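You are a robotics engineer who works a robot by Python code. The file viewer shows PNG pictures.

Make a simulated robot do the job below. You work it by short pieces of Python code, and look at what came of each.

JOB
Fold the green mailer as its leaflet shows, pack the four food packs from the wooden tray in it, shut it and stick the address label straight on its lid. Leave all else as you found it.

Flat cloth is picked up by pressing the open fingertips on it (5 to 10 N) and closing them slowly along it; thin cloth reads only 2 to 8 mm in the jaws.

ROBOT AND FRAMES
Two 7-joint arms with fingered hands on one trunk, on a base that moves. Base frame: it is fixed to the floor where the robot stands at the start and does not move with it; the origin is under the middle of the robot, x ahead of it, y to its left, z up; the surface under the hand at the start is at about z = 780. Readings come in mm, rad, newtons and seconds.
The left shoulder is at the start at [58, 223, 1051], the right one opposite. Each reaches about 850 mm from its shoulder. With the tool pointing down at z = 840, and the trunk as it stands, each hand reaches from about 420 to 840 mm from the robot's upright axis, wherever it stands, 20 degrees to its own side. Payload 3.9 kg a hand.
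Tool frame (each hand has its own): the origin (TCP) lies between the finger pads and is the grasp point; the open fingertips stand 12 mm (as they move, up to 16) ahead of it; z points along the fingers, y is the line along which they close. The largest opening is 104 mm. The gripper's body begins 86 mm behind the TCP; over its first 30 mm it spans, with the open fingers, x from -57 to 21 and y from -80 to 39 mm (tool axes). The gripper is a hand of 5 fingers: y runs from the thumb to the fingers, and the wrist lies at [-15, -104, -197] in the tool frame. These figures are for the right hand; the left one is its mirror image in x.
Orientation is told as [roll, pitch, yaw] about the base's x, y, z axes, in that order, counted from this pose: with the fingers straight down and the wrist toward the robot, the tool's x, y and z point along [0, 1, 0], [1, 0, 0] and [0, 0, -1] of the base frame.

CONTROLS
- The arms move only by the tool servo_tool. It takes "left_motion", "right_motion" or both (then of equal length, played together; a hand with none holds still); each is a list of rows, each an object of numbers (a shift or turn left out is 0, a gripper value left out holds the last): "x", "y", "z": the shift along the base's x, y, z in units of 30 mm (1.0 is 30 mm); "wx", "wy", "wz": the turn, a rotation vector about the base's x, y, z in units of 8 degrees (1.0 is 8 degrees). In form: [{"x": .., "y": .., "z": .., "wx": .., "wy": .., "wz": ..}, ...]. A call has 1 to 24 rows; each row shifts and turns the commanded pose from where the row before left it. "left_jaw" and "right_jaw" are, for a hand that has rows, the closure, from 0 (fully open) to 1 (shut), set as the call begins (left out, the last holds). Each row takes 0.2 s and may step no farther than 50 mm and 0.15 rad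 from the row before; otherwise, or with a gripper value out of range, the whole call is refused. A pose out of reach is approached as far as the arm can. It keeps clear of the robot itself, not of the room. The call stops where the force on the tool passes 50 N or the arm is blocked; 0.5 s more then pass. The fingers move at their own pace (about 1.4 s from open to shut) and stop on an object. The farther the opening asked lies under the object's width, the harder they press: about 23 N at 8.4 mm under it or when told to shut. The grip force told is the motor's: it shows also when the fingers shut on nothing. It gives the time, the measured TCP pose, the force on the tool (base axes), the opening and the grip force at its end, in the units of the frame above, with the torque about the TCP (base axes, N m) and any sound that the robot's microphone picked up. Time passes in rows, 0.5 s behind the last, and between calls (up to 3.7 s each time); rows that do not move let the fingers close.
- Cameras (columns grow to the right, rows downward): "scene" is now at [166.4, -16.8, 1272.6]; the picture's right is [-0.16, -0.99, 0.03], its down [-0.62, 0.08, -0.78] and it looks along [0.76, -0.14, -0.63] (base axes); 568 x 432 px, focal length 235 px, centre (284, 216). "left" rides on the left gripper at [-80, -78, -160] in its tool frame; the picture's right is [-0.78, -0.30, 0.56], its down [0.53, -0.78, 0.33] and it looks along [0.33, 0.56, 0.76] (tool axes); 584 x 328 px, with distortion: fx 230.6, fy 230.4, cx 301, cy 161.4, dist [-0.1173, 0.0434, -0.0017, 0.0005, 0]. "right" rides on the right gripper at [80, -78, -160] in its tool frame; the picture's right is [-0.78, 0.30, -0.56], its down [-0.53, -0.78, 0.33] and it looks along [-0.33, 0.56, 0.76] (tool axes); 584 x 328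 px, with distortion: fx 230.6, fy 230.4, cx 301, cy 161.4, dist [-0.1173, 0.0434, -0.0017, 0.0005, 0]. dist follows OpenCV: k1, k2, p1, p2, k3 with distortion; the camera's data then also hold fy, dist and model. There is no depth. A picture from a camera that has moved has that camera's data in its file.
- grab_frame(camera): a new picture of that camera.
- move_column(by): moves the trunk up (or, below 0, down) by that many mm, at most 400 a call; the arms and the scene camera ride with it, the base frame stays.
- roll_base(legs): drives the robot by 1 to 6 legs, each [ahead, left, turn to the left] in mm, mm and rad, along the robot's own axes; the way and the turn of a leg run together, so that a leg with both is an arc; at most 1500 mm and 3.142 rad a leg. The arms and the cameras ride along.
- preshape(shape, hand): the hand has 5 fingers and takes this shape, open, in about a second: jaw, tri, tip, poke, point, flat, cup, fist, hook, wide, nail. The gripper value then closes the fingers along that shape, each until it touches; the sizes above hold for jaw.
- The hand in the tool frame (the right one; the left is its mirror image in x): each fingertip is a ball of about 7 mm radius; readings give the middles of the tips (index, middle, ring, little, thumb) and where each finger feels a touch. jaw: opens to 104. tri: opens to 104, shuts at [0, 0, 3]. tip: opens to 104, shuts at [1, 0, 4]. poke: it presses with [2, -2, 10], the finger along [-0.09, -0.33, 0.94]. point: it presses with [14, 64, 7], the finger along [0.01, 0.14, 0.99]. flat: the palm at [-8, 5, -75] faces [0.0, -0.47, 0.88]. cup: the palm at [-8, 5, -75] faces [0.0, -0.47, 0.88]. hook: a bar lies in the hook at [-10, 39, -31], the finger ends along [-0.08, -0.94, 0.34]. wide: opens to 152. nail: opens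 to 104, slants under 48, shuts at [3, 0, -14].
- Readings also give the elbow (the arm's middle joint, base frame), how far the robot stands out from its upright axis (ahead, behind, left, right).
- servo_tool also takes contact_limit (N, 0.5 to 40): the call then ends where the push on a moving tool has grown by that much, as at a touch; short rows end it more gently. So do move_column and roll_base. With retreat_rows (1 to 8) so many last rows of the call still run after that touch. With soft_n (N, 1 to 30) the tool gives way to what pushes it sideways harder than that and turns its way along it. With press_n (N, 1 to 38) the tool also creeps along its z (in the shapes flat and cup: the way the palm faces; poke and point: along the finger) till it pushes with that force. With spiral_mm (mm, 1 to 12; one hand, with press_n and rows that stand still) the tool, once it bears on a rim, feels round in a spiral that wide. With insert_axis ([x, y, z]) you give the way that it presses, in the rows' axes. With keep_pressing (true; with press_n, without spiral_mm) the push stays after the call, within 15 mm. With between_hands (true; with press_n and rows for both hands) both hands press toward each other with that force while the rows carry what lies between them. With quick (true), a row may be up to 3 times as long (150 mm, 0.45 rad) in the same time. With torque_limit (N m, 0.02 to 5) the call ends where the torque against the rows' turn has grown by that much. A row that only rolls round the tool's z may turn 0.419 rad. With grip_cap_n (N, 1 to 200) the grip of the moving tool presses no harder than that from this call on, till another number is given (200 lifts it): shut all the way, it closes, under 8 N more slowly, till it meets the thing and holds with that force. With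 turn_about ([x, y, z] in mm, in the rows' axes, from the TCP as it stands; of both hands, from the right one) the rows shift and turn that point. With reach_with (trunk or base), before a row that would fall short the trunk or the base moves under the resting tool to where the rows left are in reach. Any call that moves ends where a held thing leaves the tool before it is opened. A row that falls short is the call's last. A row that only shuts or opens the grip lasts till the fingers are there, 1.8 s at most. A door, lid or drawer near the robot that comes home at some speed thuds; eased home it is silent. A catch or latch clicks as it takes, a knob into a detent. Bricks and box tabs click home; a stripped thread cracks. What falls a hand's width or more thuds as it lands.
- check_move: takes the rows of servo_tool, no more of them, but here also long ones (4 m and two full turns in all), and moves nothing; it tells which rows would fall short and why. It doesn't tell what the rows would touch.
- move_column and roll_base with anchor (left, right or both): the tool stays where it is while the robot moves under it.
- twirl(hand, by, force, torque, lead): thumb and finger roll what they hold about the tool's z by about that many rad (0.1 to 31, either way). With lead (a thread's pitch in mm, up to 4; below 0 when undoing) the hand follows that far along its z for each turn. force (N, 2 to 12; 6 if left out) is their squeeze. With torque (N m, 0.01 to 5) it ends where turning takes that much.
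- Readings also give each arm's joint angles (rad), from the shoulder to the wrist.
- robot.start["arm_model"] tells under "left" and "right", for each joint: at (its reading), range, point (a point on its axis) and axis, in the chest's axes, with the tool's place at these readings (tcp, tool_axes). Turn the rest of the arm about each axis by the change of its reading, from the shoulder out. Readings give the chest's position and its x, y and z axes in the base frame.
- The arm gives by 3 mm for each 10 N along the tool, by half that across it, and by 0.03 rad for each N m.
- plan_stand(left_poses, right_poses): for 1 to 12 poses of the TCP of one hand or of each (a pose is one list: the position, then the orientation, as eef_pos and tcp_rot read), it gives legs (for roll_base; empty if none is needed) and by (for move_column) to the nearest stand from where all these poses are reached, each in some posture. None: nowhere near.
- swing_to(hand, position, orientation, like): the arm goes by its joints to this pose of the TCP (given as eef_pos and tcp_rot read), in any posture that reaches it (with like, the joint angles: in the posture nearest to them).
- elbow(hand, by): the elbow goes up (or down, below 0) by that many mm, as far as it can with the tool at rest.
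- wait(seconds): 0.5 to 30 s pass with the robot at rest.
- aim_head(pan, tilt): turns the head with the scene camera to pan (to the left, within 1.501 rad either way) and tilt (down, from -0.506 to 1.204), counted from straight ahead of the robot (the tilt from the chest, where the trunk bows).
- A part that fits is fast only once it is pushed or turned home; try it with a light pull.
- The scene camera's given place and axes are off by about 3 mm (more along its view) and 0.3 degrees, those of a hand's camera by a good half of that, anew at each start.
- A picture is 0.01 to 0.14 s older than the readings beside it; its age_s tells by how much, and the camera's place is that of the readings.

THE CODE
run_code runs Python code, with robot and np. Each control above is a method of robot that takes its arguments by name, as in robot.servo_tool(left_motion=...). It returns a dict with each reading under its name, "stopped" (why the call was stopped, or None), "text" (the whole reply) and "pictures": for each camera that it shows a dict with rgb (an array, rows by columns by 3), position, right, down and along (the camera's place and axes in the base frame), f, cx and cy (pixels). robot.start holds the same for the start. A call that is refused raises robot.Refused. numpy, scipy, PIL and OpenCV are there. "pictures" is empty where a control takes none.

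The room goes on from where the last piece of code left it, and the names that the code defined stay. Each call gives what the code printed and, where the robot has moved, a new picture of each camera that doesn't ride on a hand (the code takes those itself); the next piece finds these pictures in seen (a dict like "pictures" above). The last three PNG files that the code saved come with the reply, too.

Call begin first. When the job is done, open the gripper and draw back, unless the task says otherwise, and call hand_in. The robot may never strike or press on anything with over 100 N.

Request:
begin()

```text
The code runs in /workdir/runs/start0.
time_s: 0.0
left_eef_pos: [435.7, -5.7, 1061.6]
left_tcp_rot: [0.001, -0.001, -0.001]
left_wrist_force: [0.8, -0.5, -0.1]
left_ft_torque: [0.0, 0.02, -0.02]
left_width: 103.7
left_finger_force: 0.0
left_shape: jaw
left_fingertips: [[-6.3, 57.8, 3.1], [11.0, 59.2, 4.4], [27.4, 59.8, 0.0], [42.7, 57.0, -18.2], [-0.2, -59.4, 2.3]]
left_joint angles: [1.969, 0.248, -1.108, 1.885, 1.265, -2.011, 1.475]
left_elbow: [367.8, 287.6, 1133.1]
right_eef_pos: [334.4, -393.8, 973.6]
right_tcp_rot: [0.003, -0.001, 0.0]
right_wrist_force: [-0.7, 0.3, 0.0]
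right_ft_torque: [0.01, 0.03, 0.01]
right_width: 103.5
right_finger_force: 0.0
right_shape: jaw
right_fingertips: [[6.1, 57.4, 3.6], [-11.4, 58.4, 3.5], [-27.5, 58.7, 0.4], [-43.1, 57.3, -18.9], [-0.4, -59.2, 1.4]]
right_joint angles: [0.857, 2.297, -0.565, 2.354, 1.883, -0.757, 0.415]
right_elbow: [-62.9, -474.6, 1219.1]
trunk travel left (down, up): [-175.0, 216.0]
robot x, y, heading: [-0.6, -1.0, -0.002]
stands out: [512.0, 424.0, 351.0, 553.0]
chest position: [19.1, -1.6, 1057.1]
chest axes: [[0.9859, 0.0003, -0.1671], [0.0, 1.0, 0.0016], [0.1671, -0.0016, 0.9859]]
head pan, tilt: [-0.162, 0.515]
at 0 s; pictures: scene
```

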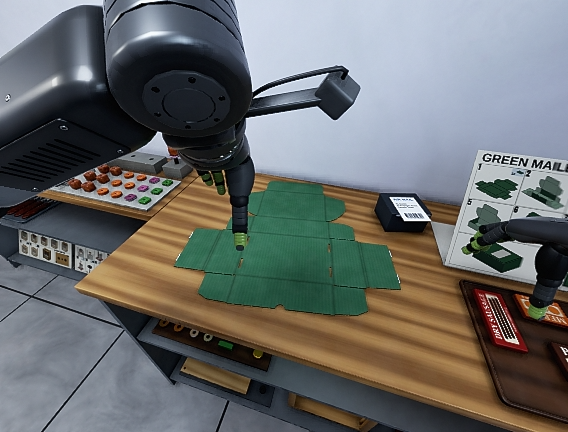

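```python
import json
from PIL import Image
print(robot.start.keys())
for k,v in robot.start.items():
    if k not in ('pictures','text'): print(k, v)
def save(p,name,s=2):
    im=Image.fromarray(p['rgb']); 
    if s!=1: im=im.resize((int(im.width*s),int(im.height*s)),Image.LANCZOS)
    im.save(name)
for c in ['left','right','scene']:
    r=robot.grab_frame(camera=c)
    p=r['pictures'][c]
    print({k:v for k,v in p.items() if k!='rgb'})
    save(p,c+'.png')
```

```text
dict_keys(['stopped', 'text', 'time_s', 'left_eef_pos', 'left_tcp_rot', 'left_wrist_force', 'left_ft_torque', 'left_width', 'left_finger_force', 'left_shape', 'left_fingertips', 'left_joint angles', 'left_elbow', 'right_eef_pos', 'right_tcp_rot', 'right_wrist_force', 'right_ft_torque', 'right_width', 'right_finger_force', 'right_shape', 'right_fingertips', 'right_joint angles', 'right_elbow', 'trunk travel left (down, up)', 'robot x, y, heading', 'stands out', 'chest position', 'chest axes', 'head pan, tilt', 'pictures', 'arm_model'])
stopped None
time_s 0.0
left_eef_pos [435.7, -5.7, 1061.6]
left_tcp_rot [0.001, -0.001, -0.001]
left_wrist_force [0.8, -0.5, -0.1]
left_ft_torque [0.0, 0.02, -0.02]
left_width 103.7
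left_finger_force 0.0
left_shape jaw
left_fingertips [[-6.3, 57.8, 3.1], [11.0, 59.2, 4.4], [27.4, 59.8, 0.0], [42.7, 57.0, -18.2], [-0.2, -59.4, 2.3]]
left_joint angles [1.969, 0.248, -1.108, 1.885, 1.265, -2.011, 1.475]
left_elbow [367.8, 287.6, 1133.1]
right_eef_pos [334.4, -393.8, 973.6]
right_tcp_rot [0.003, -0.001, 0.0]
right_wrist_force [-0.7, 0.3, 0.0]
right_ft_torque [0.01, 0.03, 0.01]
right_width 103.5
right_finger_force 0.0
right_shape jaw
right_fingertips [[6.1, 57.4, 3.6], [-11.4, 58.4, 3.5], [-27.5, 58.7, 0.4], [-43.1, 57.3, -18.9], [-0.4, -59.2, 1.4]]
right_joint angles [0.857, 2.297, -0.565, 2.354, 1.883, -0.757, 0.415]
right_elbow [-62.9, -474.6, 1219.1]
trunk travel left (down, up) [-175.0, 216.0]
robot x, y, heading [-0.6, -1.0, -0.002]
stands out [512.0, 424.0, 351.0, 553.0]
chest position [19.1, -1.6, 1057.1]
chest axes [[0.9859, 0.0003, -0.1671], [0.0, 1.0, 0.0016], [0.1671, -0.0016, 0.9859]]
head pan, tilt [-0.162, 0.515]
arm_model {'left': {'at': [1.96908, 0.24749, -1.10811, 1.88565, 1.26536, -2.00992, 1.47515], 'range': [[-1.15192, 2.96706], [-0.40143, 2.56563], [-2.56563, 2.56563], [0.03491, 2.51327], [-2.86234, 2.86234], [-2.00713, 2.00713], [-3.00197, 3.00197]], 'point': [[39.4, 155.2, 0.3], [39.4, 224.8, 0.2], [127.2, 248.9, 37.2], [332.7, 287.8, 133.4], [325.7, 200.0, 178.1], [274.3, 14.9, 251.5], [314.3, 14.8, 213.7]], 'axis': [[-0.0003, -1.0, 0.0016], [-0.3884, 0.0016, 0.9215], [-0.8935, -0.2454, -0.3762], [0.4482, -0.4342, -0.7814], [0.2497, 0.9002, -0.3569], [-0.6838, -0.097, -0.7232], [-0.7267, 0.0017, 0.687]], 'slides': [False, False, False, False, False, False, False], 'tcp': [410.2, -0.5, 74.5], 'tool_axes': [[0.0002, 1.0, -0.0022], [0.986, 0.0002, 0.1669], [0.1669, -0.0022, -0.986]]}, 'right': {'at': [0.85626, 2.29633, -0.56566, 2.35515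, 1.88304, -0.75835, 0.41486], 'range': [[-1.15192, 2.96706], [-0.40143, 2.56563], [-2.56563, 2.56563], [0.03491, 2.51327], [-2.86234, 2.86234], [-2.00713, 2.00713], [-3.00197, 3.00197]], 'point': [[39.3, -151.8, 0.8], [39.3, -221.3, 0.9], [-10.0, -294.8, 43.7], [-108.0, -473.3, 151.2], [-10.1, -462.1, 158.6], [187.4, -405.3, 150.0], [227.4, -405.4, 112.3]], 'axis': [[-0.0003, -1.0, 0.0016], [-0.6549, -0.001, -0.7558], [-0.5017, -0.7473, 0.4357], [-0.1262, 0.5615, 0.8178], [0.9601, 0.2764, -0.0417], [0.2761, -0.9147, 0.295], [0.7269, -0.002, -0.6867]], 'slides': [False, False, False, False, False, False, False], 'tcp': [323.4, -390.7, -27.0], 'tool_axes': [[0.0007, 1.0, -0.0021], [0.9859, -0.0004, 0.1673], [0.1673, -0.0022, -0.9859]]}}
{'position': array([ 359.5,  -83.4, 1220.3]), 'right': array([-0.2966, -0.7755, -0.5574]), 'down': array([-0.7768,  0.5354, -0.3315]), 'along': array([ 0.5555,  0.3347, -0.7612]), 'f': 230.6, 'cx': 301.0, 'cy': 161.4, 'fy': 230.4, 'dist': array([-0.1173,  0.0434, -0.0017,  0.0005,  0.    ]), 'model': 'radial', 'age_s': 0.036}
{'position': array([ 254.9, -313.5, 1134. ]), 'right': array([ 0.2955, -0.7769,  0.556 ]), 'down': array([-0.7777, -0.5336, -0.3322]), 'along': array([ 0.5547, -0.3342, -0.7619]), 'f': 230.6, 'cx': 301.0, 'cy': 161.4, 'fy': 230.4, 'dist': array([-0.1173,  0.0434, -0.0017,  0.0005,  0.    ]), 'model': 'radial', 'age_s': 0.037}
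{'position': array([ 166.4,  -16.8, 1272.6]), 'right': array([-0.16  , -0.9868,  0.0255]), 'down': array([-0.6244,  0.0812, -0.7769]), 'along': array([ 0.7645, -0.1402, -0.6292]), 'f': 235.4, 'cx': 284.0, 'cy': 216.0, 'age_s': 0.039}
at 0 s; pictures: left.png, right.png, scene.png
```

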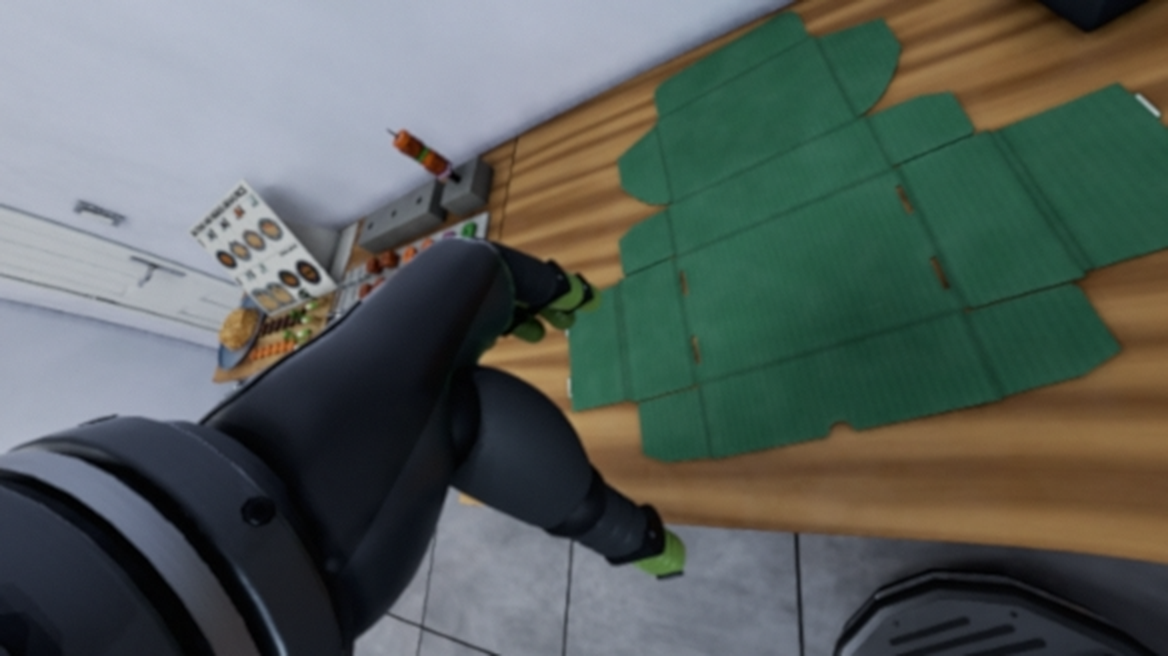

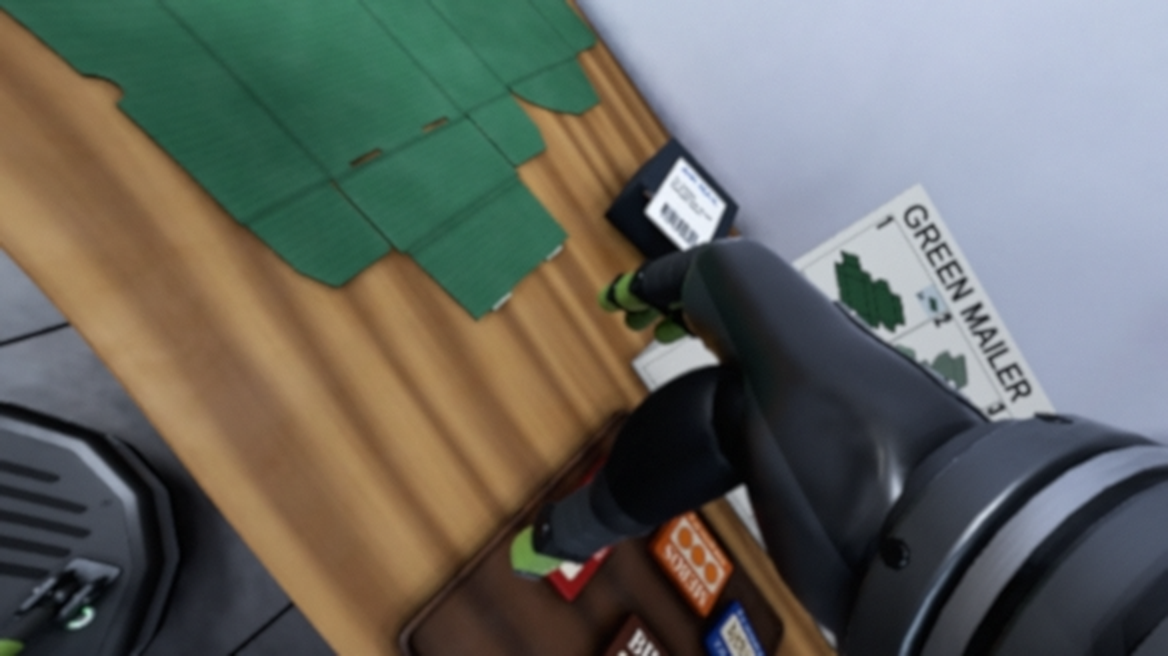

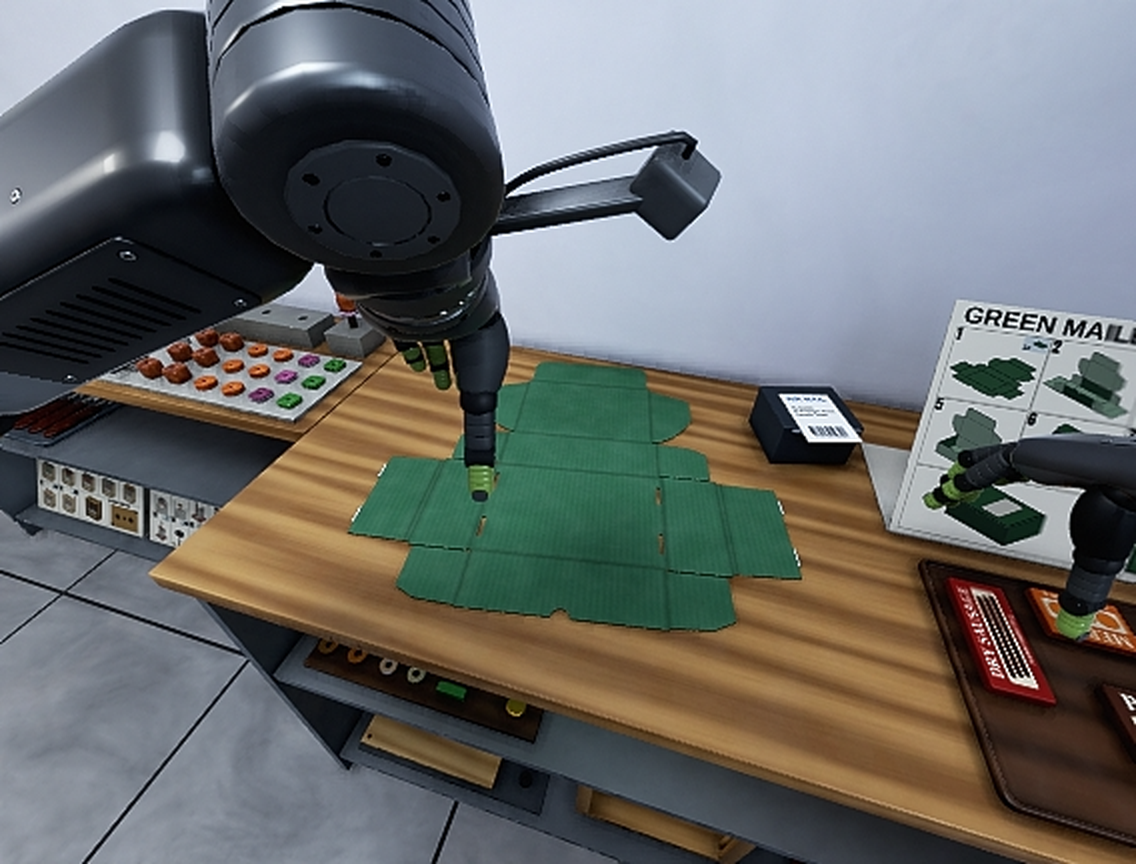

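```python
import cv2
from scipy.spatial.transform import Rotation as Rot
np.set_printoptions(precision=3,suppress=True,linewidth=160)
R0=np.array([[0,1,0],[1,0,0],[0,0,-1.]]).T
def rpy2R(r): return Rot.from_euler('xyz',r).as_matrix()@R0
def R2rpy(R): return Rot.from_matrix(R@R0.T).as_euler('xyz')
def RV(v): return Rot.from_rotvec(np.array(v,float)).as_matrix()
D=np.pi/180
S={'last':robot.start}
CMD={}
def upd(r):
    if 'left_eef_pos' in r: S['last']=r
    return r
def pose(h):
    r=S['last']; return np.array(r[h+'_eef_pos'],float), rpy2R(r[h+'_tcp_rot'])
def show(r=None,hs=('left','right')):
    r=r or S['last']
    if r.get('stopped'): print('STOPPED:',r['stopped'])
    for h in hs:
        print(h,'p',r[h+'_eef_pos'],'rpy',np.round(np.array(r[h+'_tcp_rot'])/D,1),'F',r[h+'_wrist_force'],'w',r[h+'_width'],'gf',r[h+'_finger_force'])
    for k in r:
        if 'sound' in k or 'touch' in k or 'heard' in k: print(k,r[k])
def mkrows(p0,Ra,p1,Rb,n):
    dp=(np.array(p1,float)-p0)/n/30
    dw=Rot.from_matrix(Rb@Ra.T).as_rotvec()/n/(8*D)
    return [dict(x=dp[0],y=dp[1],z=dp[2],wx=dw[0],wy=dw[1],wz=dw[2]) for _ in range(n)]
def nrows(p0,Ra,p1,Rb,step,astep):
    return max(1,int(np.ceil(max(np.linalg.norm(np.array(p1)-p0)/step,Rot.from_matrix(Rb@Ra.T).magnitude()/astep))))
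def grab(c):
    r=robot.grab_frame(camera=c); return r['pictures'][c]
def proj(p,X):
    X=np.atleast_2d(np.array(X,float))-p['position']
    x=X@p['right']/(X@p['along']); y=X@p['down']/(X@p['along'])
    if 'dist' in p:
        k1,k2,p1,p2,k3=p['dist']; r2=x*x+y*y; f=1+k1*r2+k2*r2**2+k3*r2**3
        x,y=x*f+2*p1*x*y+p2*(r2+2*x*x), y*f+p1*(r2+2*y*y)+2*p2*x*y
    return np.c_[p['cx']+p['f']*x,p['cy']+p.get('fy',p['f'])*y]
def ray(p,u,v):
    if 'dist' in p:
        K=np.array([[p['f'],0,p['cx']],[0,p['fy'],p['cy']],[0,0,1.]])
        x,y=cv2.undistortPointsIter(np.array([[[u,v]]],float),K,np.array(p['dist'],float),None,None,(3,100,1e-9))[0,0]
    else: x,y=(u-p['cx'])/p['f'],(v-p['cy'])/p['f']
    d=np.array(p['along'])+x*np.array(p['right'])+y*np.array(p['down']); return d/np.linalg.norm(d)
def onz(p,u,v,z=780):
    d=ray(p,u,v); return p['position']+d*(z-p['position'][2])/d[2]
def tri(obs):
    A=np.zeros((3,3));b=np.zeros(3)
    for p,u,v in obs:
        d=ray(p,u,v);M=np.eye(3)-np.outer(d,d);A+=M;b+=M@p['position']
    X=np.linalg.solve(A,b); return X,[np.round(proj(p,X)[0]-[u,v],1) for p,u,v in obs]
def ortho(p,x0,x1,y0,y1,z=780,s=2,name=None,grid=50):
    # picture: up=+x, left=+y
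    xs=np.arange(x1,x0,-1/s); ys=np.arange(y1,y0,-1/s)
    Y,X=np.meshgrid(ys,xs)
    uv=proj(p,np.c_[X.ravel(),Y.ravel(),np.full(X.size,z)]).reshape(X.shape+(2,)).astype(np.float32)
    im=cv2.remap(p['rgb'],uv[...,0],uv[...,1],cv2.INTER_CUBIC)
    if grid:
        for x in np.arange(np.ceil(x0/grid)*grid,x1,grid):
            for y in np.arange(np.ceil(y0/grid)*grid,y1,grid):
                cv2.drawMarker(im,(int((y1-y)*s),int((x1-x)*s)),(255,255,0),cv2.MARKER_CROSS,7,1)
            cv2.putText(im,'%d'%x,(2,int((x1-x)*s)+4),0,0.45,(255,255,0),1)
        for y in np.arange(np.ceil(y0/grid)*grid,y1,grid):
            cv2.putText(im,'%d'%y,(int((y1-y)*s)-14,14),0,0.45,(255,255,0),1)
    if name: Image.fromarray(im).save(name)
    return im
def crop(p,u0,v0,u1,v1,s,name):
    Image.fromarray(p['rgb'][v0:v1,u0:u1]).resize((int((u1-u0)*s),int((v1-v0)*s)),Image.LANCZOS).save(name)
def go(left=None,right=None,step=35,astep=0.12,hold=0,quiet=False,**kw):
    # targets: (p,R); None entries keep the measured value
    T={h:t for h,t in (('left',left),('right',right)) if t is not None}
    A={}
    for h,t in T.items():
        p0,Ra=pose(h); A[h]=(p0,Ra,p0 if t[0] is None else np.array(t[0],float),Ra if t[1] is None else t[1])
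    n=max(nrows(*a,step,astep) for a in A.values())
    rows={h:mkrows(*a,n)+[dict(x=0)]*hold for h,a in A.items()}
    n+=hold
    for i in range(0,n,24):
        r=upd(robot.servo_tool(**{h+'_motion':rows[h][i:i+24] for h in rows},**kw))
        if r['stopped']: break
    if not quiet or r['stopped']: show(r,tuple(T))
    return r
r=go(left=([430,230,1060],rpy2R([0,0,0])))
print(r['text'])
r=upd(robot.aim_head(pan=-0.7,tilt=0.5))
p=grab('scene'); save(p,'scene.png')
```

```text
left p [429.7, 233.7, 1058.4] rpy [-0.1 -0.1 -0.2] F [0.3, -0.2, 1.0] w 103.7 gf 0.0
time_s: 1.9
left_eef_pos: [429.7, 233.7, 1058.4]
left_tcp_rot: [-0.001, -0.001, -0.003]
left_wrist_force: [0.3, -0.2, 1.0]
left_ft_torque: [-0.02, 0.04, 0.02]
left_width: 103.7
left_finger_force: 0.0
left_shape: jaw
left_fingertips: [[-6.3, 57.8, 3.1], [11.0, 59.2, 4.4], [27.4, 59.8, 0.0], [42.7, 57.0, -18.2], [-0.2, -59.4, 2.3]]
left_joint angles: [2.131, 1.054, -1.251, 2.135, 1.517, -1.717, 1.056]
left_elbow: [219.4, 501.4, 1125.1]
right_eef_pos: [333.1, -392.0, 974.5]
right_tcp_rot: [0.003, -0.001, 0.0]
right_wrist_force: [-0.2, -1.3, 0.9]
right_ft_torque: [0.0, -0.02, 0.02]
right_width: 103.5
right_finger_force: 0.1
right_shape: jaw
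right_fingertips: [[6.1, 57.4, 3.6], [-11.4, 58.4, 3.5], [-27.5, 58.7, 0.4], [-43.1, 57.3, -18.9], [-0.4, -59.2, 1.4]]
right_joint angles: [0.862, 2.299, -0.567, 2.353, 1.892, -0.761, 0.407]
right_elbow: [-64.0, -474.2, 1220.4]
left joints allow a turn about the tool's z of: [3.491, -2.443]
trunk travel left (down, up): [-175.0, 216.0]
robot x, y, heading: [-0.6, -1.0, -0.002]
stands out: [507.0, 425.0, 569.0, 550.0]
chest position: [18.7, 0.4, 1055.7]
chest axes: [[0.9857, -0.0001, -0.1683], [0.0001, 1.0, 0.0001], [0.1683, -0.0001, 0.9857]]
head pan, tilt: [-0.162, 0.515]
at 3 s; pictures: scene, scene.png
```

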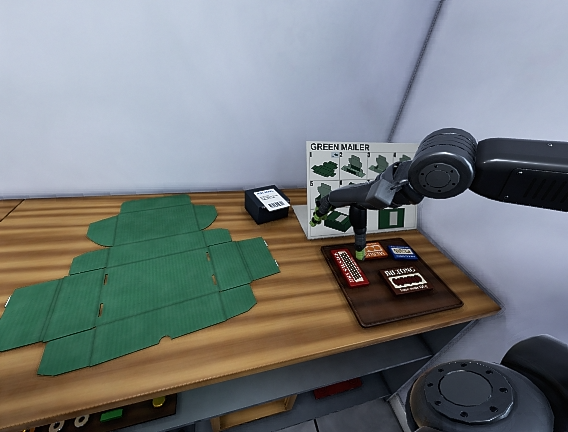

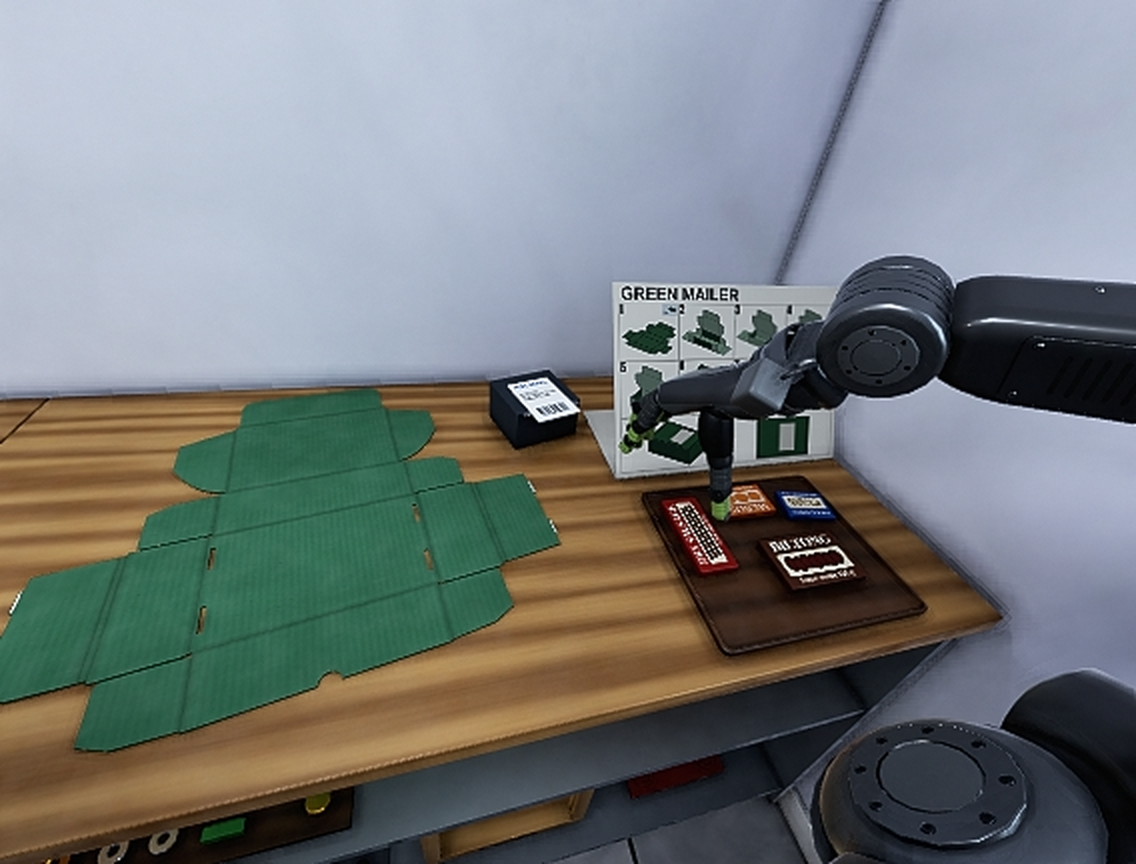

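```python
p=grab('scene'); P_r0=p
ortho(p,250,1000,-950,100,s=1.2,name='o1.png')
for u,v in [(307,238),(416,229),(500,310),(306,141),(418,143)]: print(onz(p,u,v))
r=upd(robot.aim_head(pan=0.0,tilt=0.6))
p=grab('scene'); P_c0=p
ortho(p,300,1000,-400,400,s=1.5,name='o2.png'); save(p,'scene.png')
```

```text
[ 507.441 -523.782  780.   ]
[ 320.151 -908.487  780.   ]
[  22.864 -761.009  780.   ]
[ 1208.668 -1195.515   780.   ]
[  830.073 -2030.55    780.   ]
at 5 s; pictures: scene, o1.png, o2.png, scene.png
```

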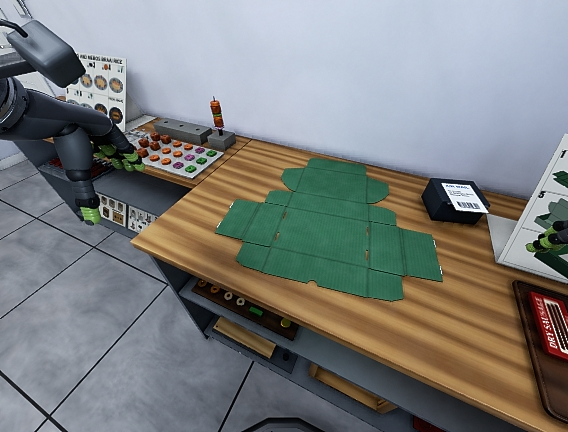

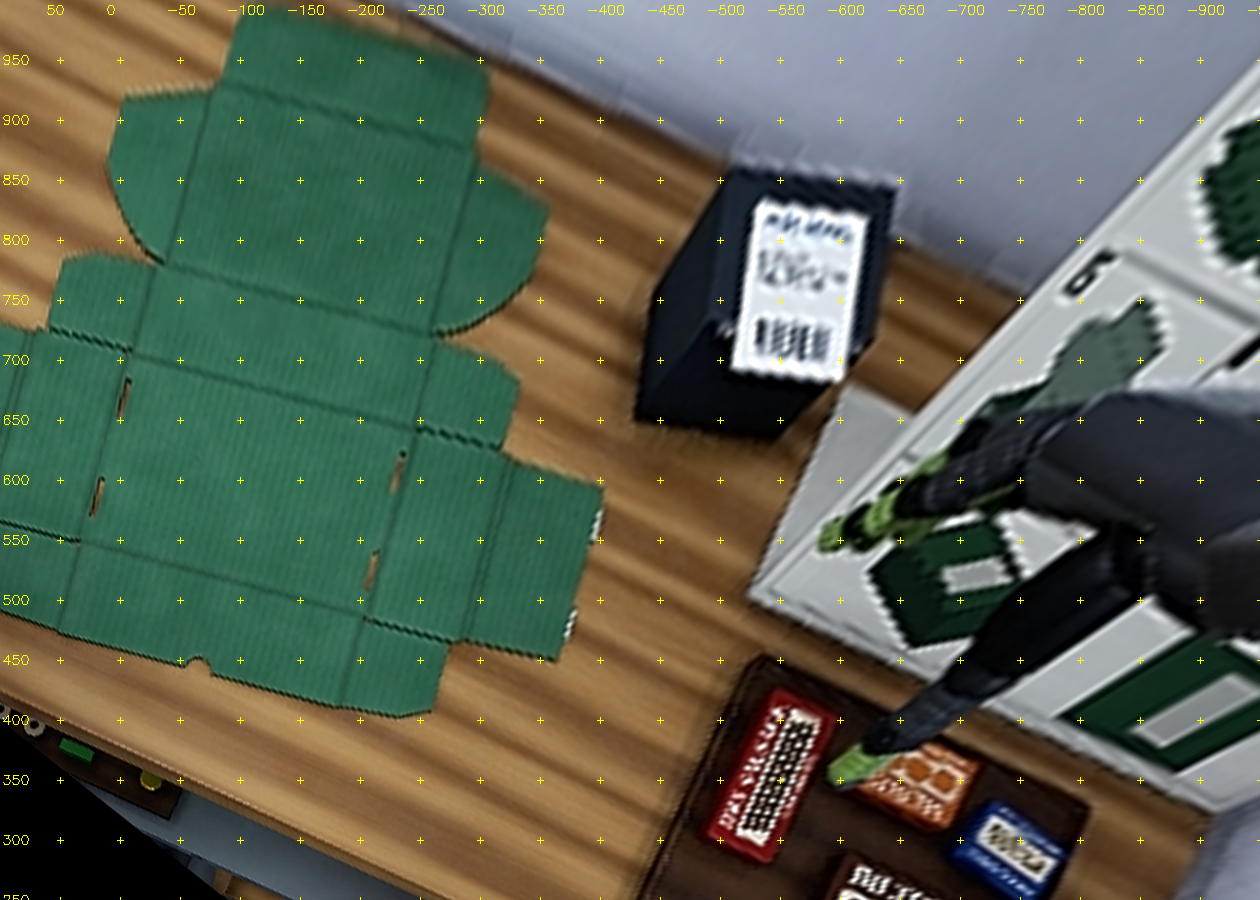

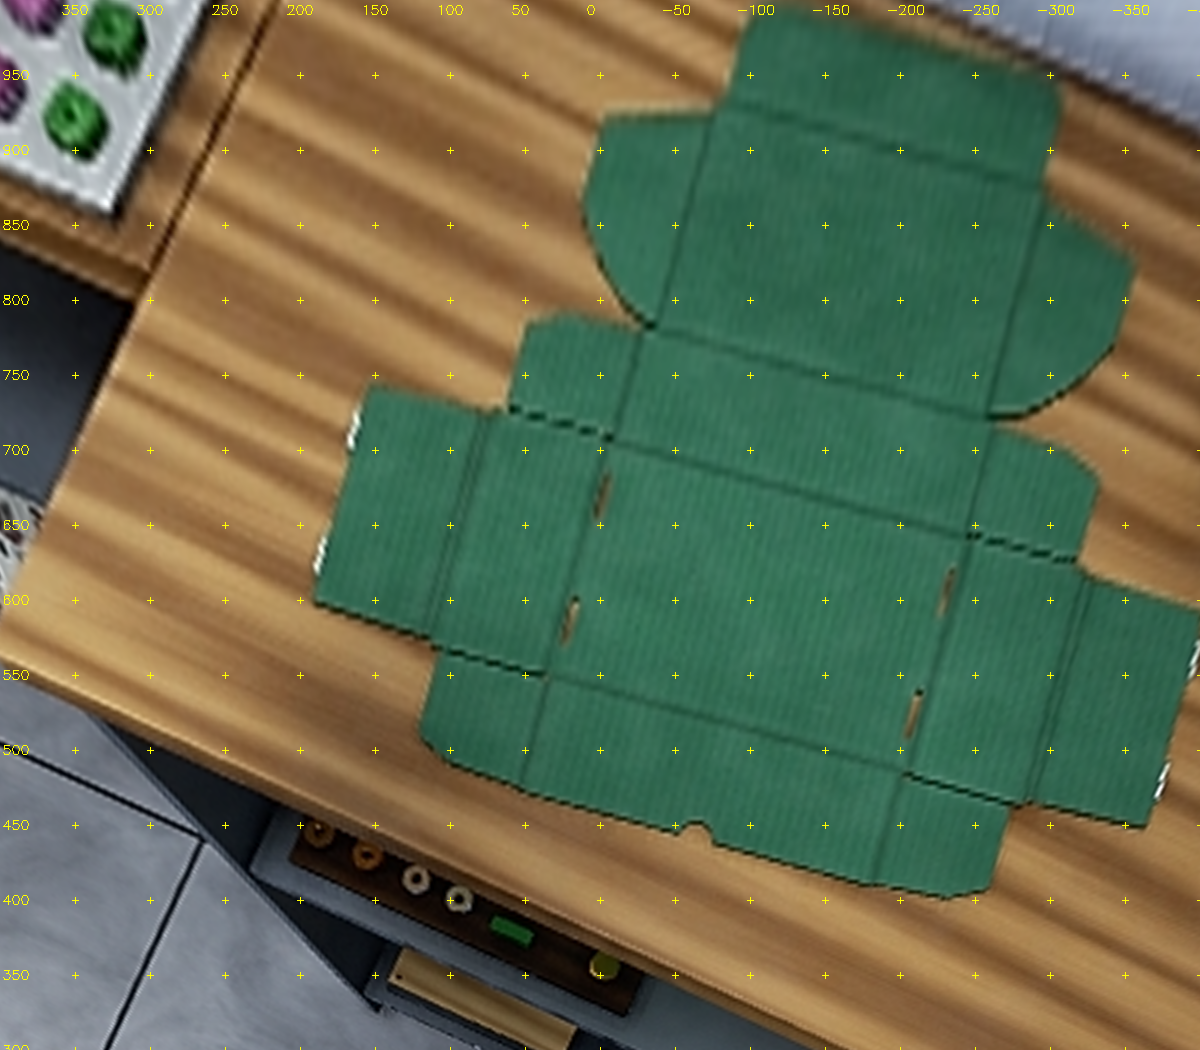

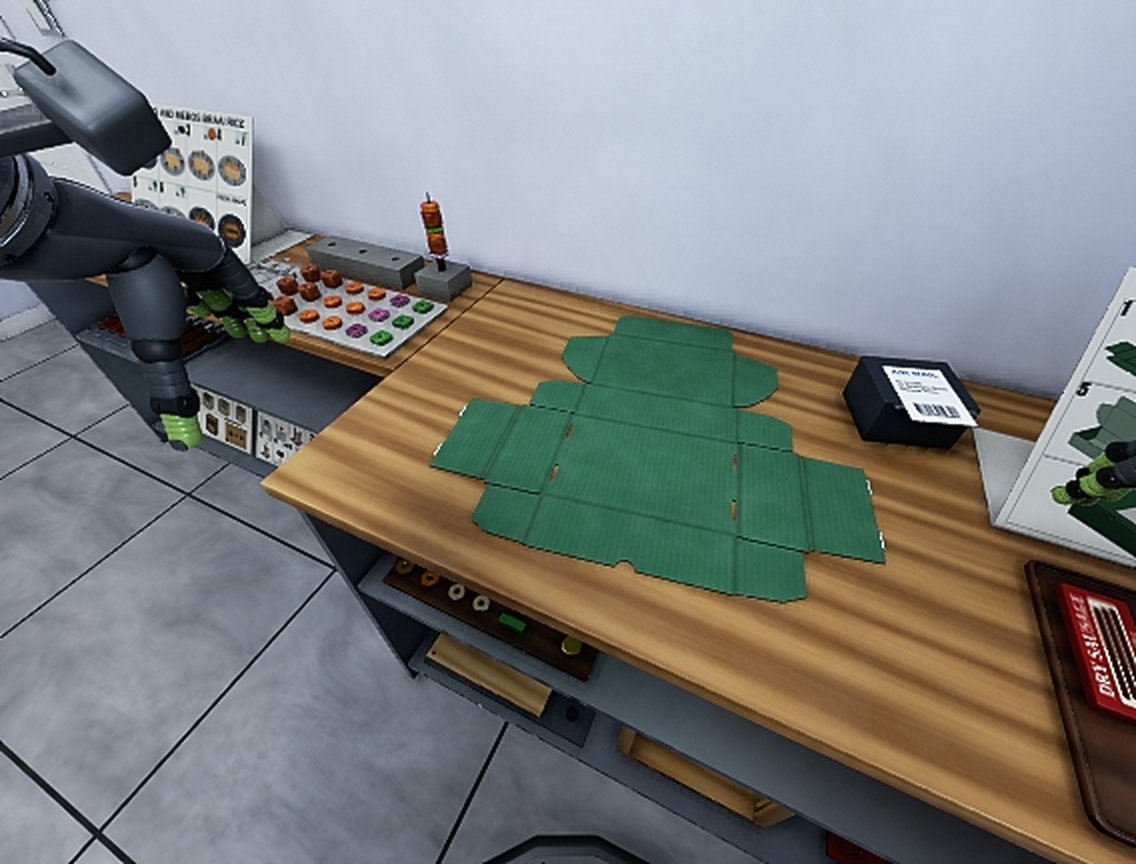

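```python
tp=[310,-590,940]; tR=rpy2R([0,-25*D,-25*D])
p0,Ra=pose('right')
print(robot.check_move(right_motion=mkrows(p0,Ra,tp,tR,8))['text'])
r=upd(robot.aim_head(pan=-0.9,tilt=0.4))
```

```text
every row is in reach
right fingertips at the last pose, as now bent (base frame): [[361.0, -608.0, 963.0], [355.0, -624.0, 962.0], [347.0, -638.0, 966.0], [331.0, -648.0, 982.0], [262.0, -568.0, 914.0]]
at 6 s; pictures: scene
```

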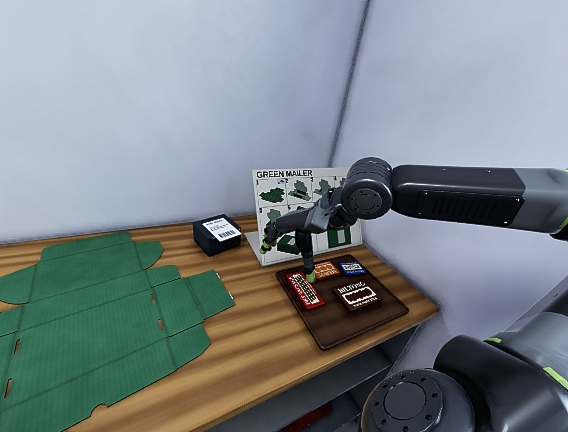

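```python
r=go(right=([320,-560,950],rpy2R([0,-25*D,-30*D])))
print(r['right_elbow'])
p=grab('right'); save(p,'right.png')
```

```text
right p [317.7, -560.5, 951.5] rpy [  0.1 -24.7 -30.1] F [0.5, -0.2, 0.2] w 103.9 gf 0.1
[-139.0, -471.9, 1136.7]
at 8 s; pictures: scene, right.png
```

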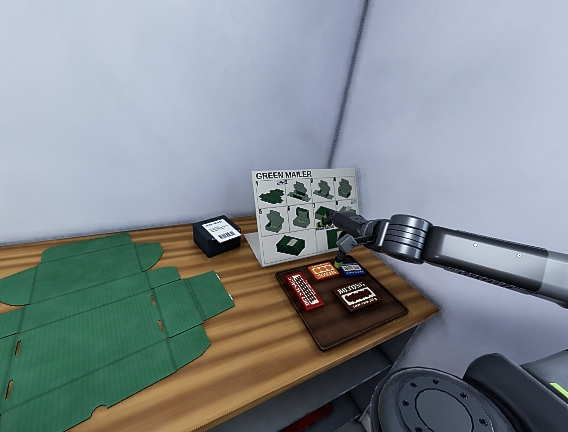

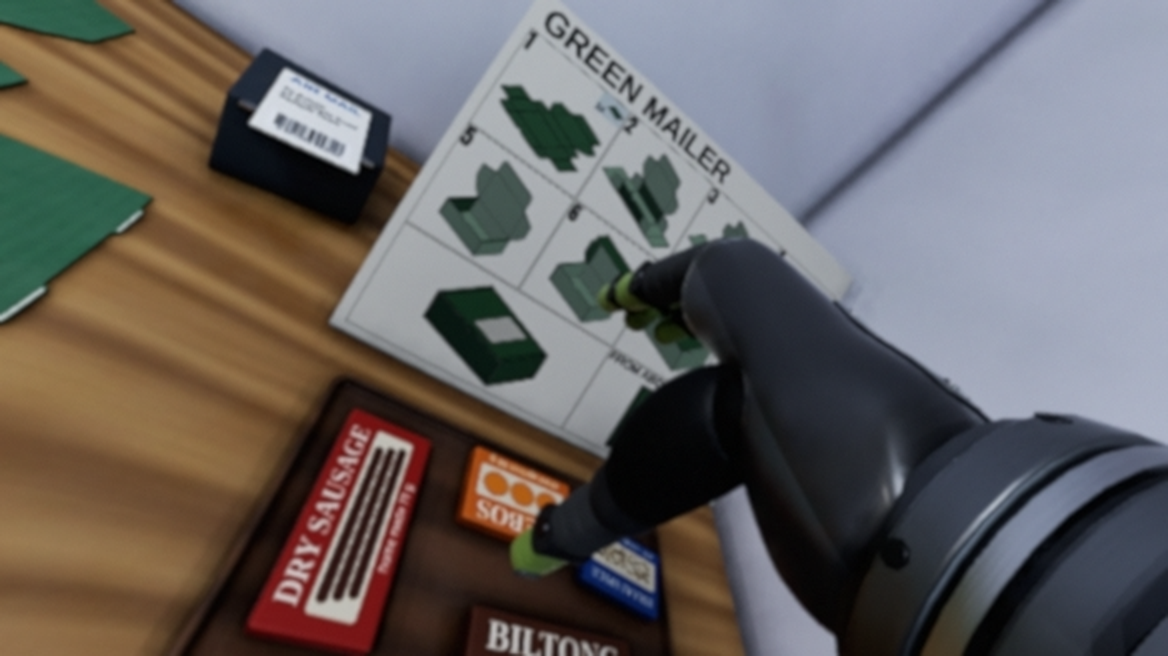

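```python
ps=grab('scene'); pr=grab('right')
crop(ps,240,160,380,280,8,'c.png')
for a,b in [((262,267),(165,161)),((251,170),(272,-4)),((356,168),(428,139))]:
    print(tri([(ps,*a),(pr,*b)]))
```

```text
(array([ 494.187, -514.514,  786.348]), [array([0.2, 0.7]), array([ 0.7, -1.4])])
(array([ 648.136, -590.546, 1042.079]), [array([-0.7,  1. ]), array([ 2.4, -0.8])])
(array([ 458.455, -987.128, 1043.711]), [array([-0.3, -0. ]), array([0.4, 0.3])])
at 8 s; pictures: c.png
```

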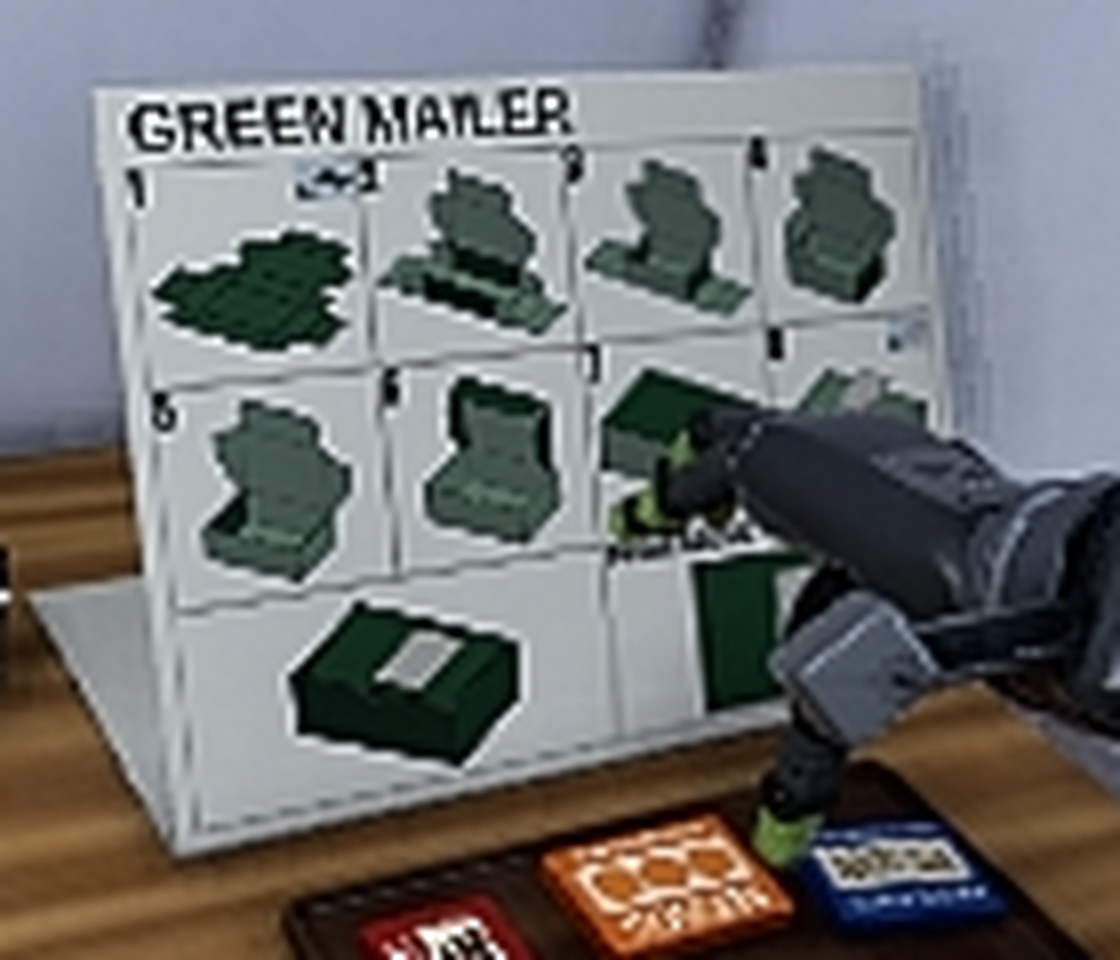

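```python
BL=np.array([494,-514.5,786.]);TL=np.array([648,-590.5,1042.]);TR=np.array([458.5,-987,1043.])
eu=(TR-TL)/np.linalg.norm(TR-TL); ev=(TL-BL); ev-=eu*(ev@eu); ev/=np.linalg.norm(ev); en=np.cross(eu,ev)
print(eu,ev,en)
def leaf(p,a0,a1,b0,b1,s,name):
    A,B=np.meshgrid(np.arange(a0,a1,1/s),np.arange(b1,b0,-1/s))
    X=BL+A.reshape(-1,1)*eu+B.reshape(-1,1)*ev
    uv=proj(p,X).reshape(A.shape+(2,)).astype(np.float32)
    Image.fromarray(cv2.remap(p['rgb'],uv[...,0],uv[...,1],cv2.INTER_CUBIC)).save(name)
Rl=rpy2R([0,0,-25*D])
def leafpose(a,b,gap=45):
    tip=BL+a*eu+b*ev+en*gap
    return tip-Rl@np.array([0,66,8.])
LP=[]
tp=leafpose(200,170); print(tp)
p0,Ra=pose('right')
print(robot.check_move(right_motion=mkrows(p0,Ra,tp,Rl,8))['text'])
r=go(right=(tp,Rl)); print(r['right_elbow'])
p=grab('right');LP.append(p); save(p,'right.png'); leaf(p,-10,340,90,320,3.5,'l1.png')
```

```text
[-0.431 -0.902  0.002] [ 0.503 -0.239  0.83 ] [-0.749  0.359  0.557]
[ 399.831 -691.437  960.702]
every row is in reach
right fingertips at the last pose, as now bent (base frame): [[458.0, -711.0, 958.0], [451.0, -726.0, 957.0], [444.0, -742.0, 961.0], [436.0, -754.0, 980.0], [349.0, -667.0, 959.0]]
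right p [403.1, -691.8, 960.8] rpy [ -0.2  -0.2 -25. ] F [-0.2, 0.0, 0.7] w 103.9 gf 0.1
[22.7, -543.3, 1124.8]
at 10 s; pictures: scene, right.png, l1.png
```

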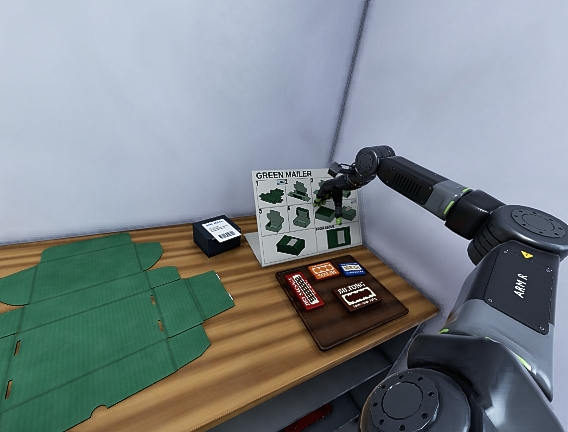

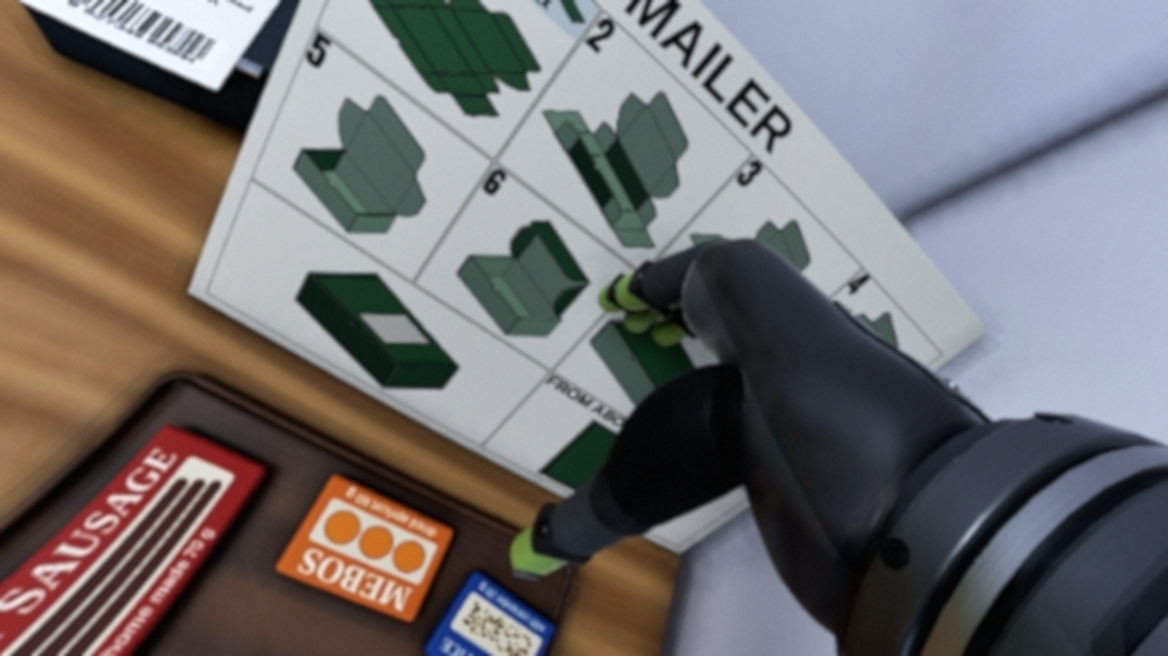

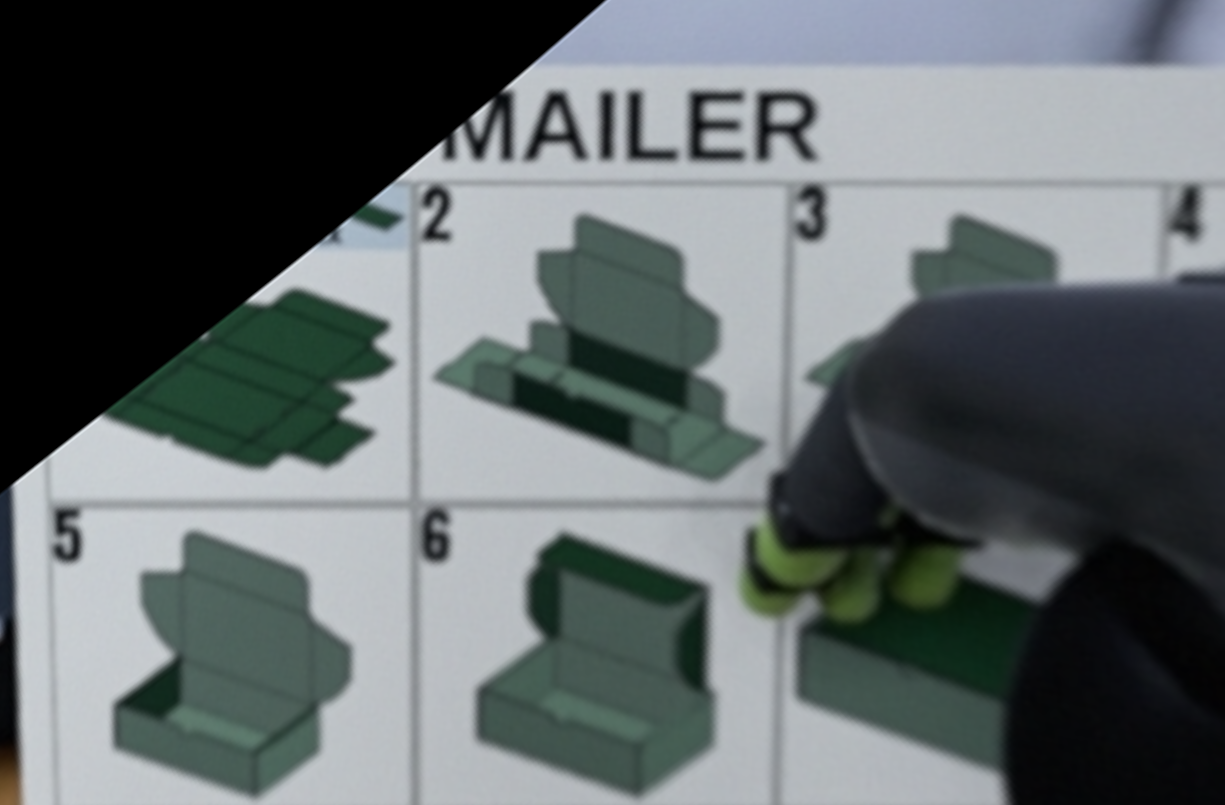

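```python
Rl=rpy2R([0,0,-65*D])
tp=leafpose(330,150,60); print(tp)
p0,Ra=pose('right')
print(robot.check_move(right_motion=mkrows(p0,Ra,tp,Rl,8))['text'])
r=go(right=(tp,Rl)); print(r['right_elbow'])
p=grab('right');LP.append(p); save(p,'right.png'); leaf(p,110,450,0,320,3.3,'l1.png')
```

```text
[ 354.397 -766.647  952.745]
every row is in reach
right fingertips at the last pose, as now bent (base frame): [[383.0, -817.0, 949.0], [368.0, -825.0, 948.0], [353.0, -832.0, 952.0], [338.0, -836.0, 971.0], [328.0, -713.0, 950.0]]
right p [354.4, -766.2, 953.4] rpy [  0.1  -0.1 -65. ] F [-0.2, -0.4, 0.0] w 103.9 gf 0.0
[28.7, -535.7, 1149.1]
at 12 s; pictures: scene, right.png, l1.png
```

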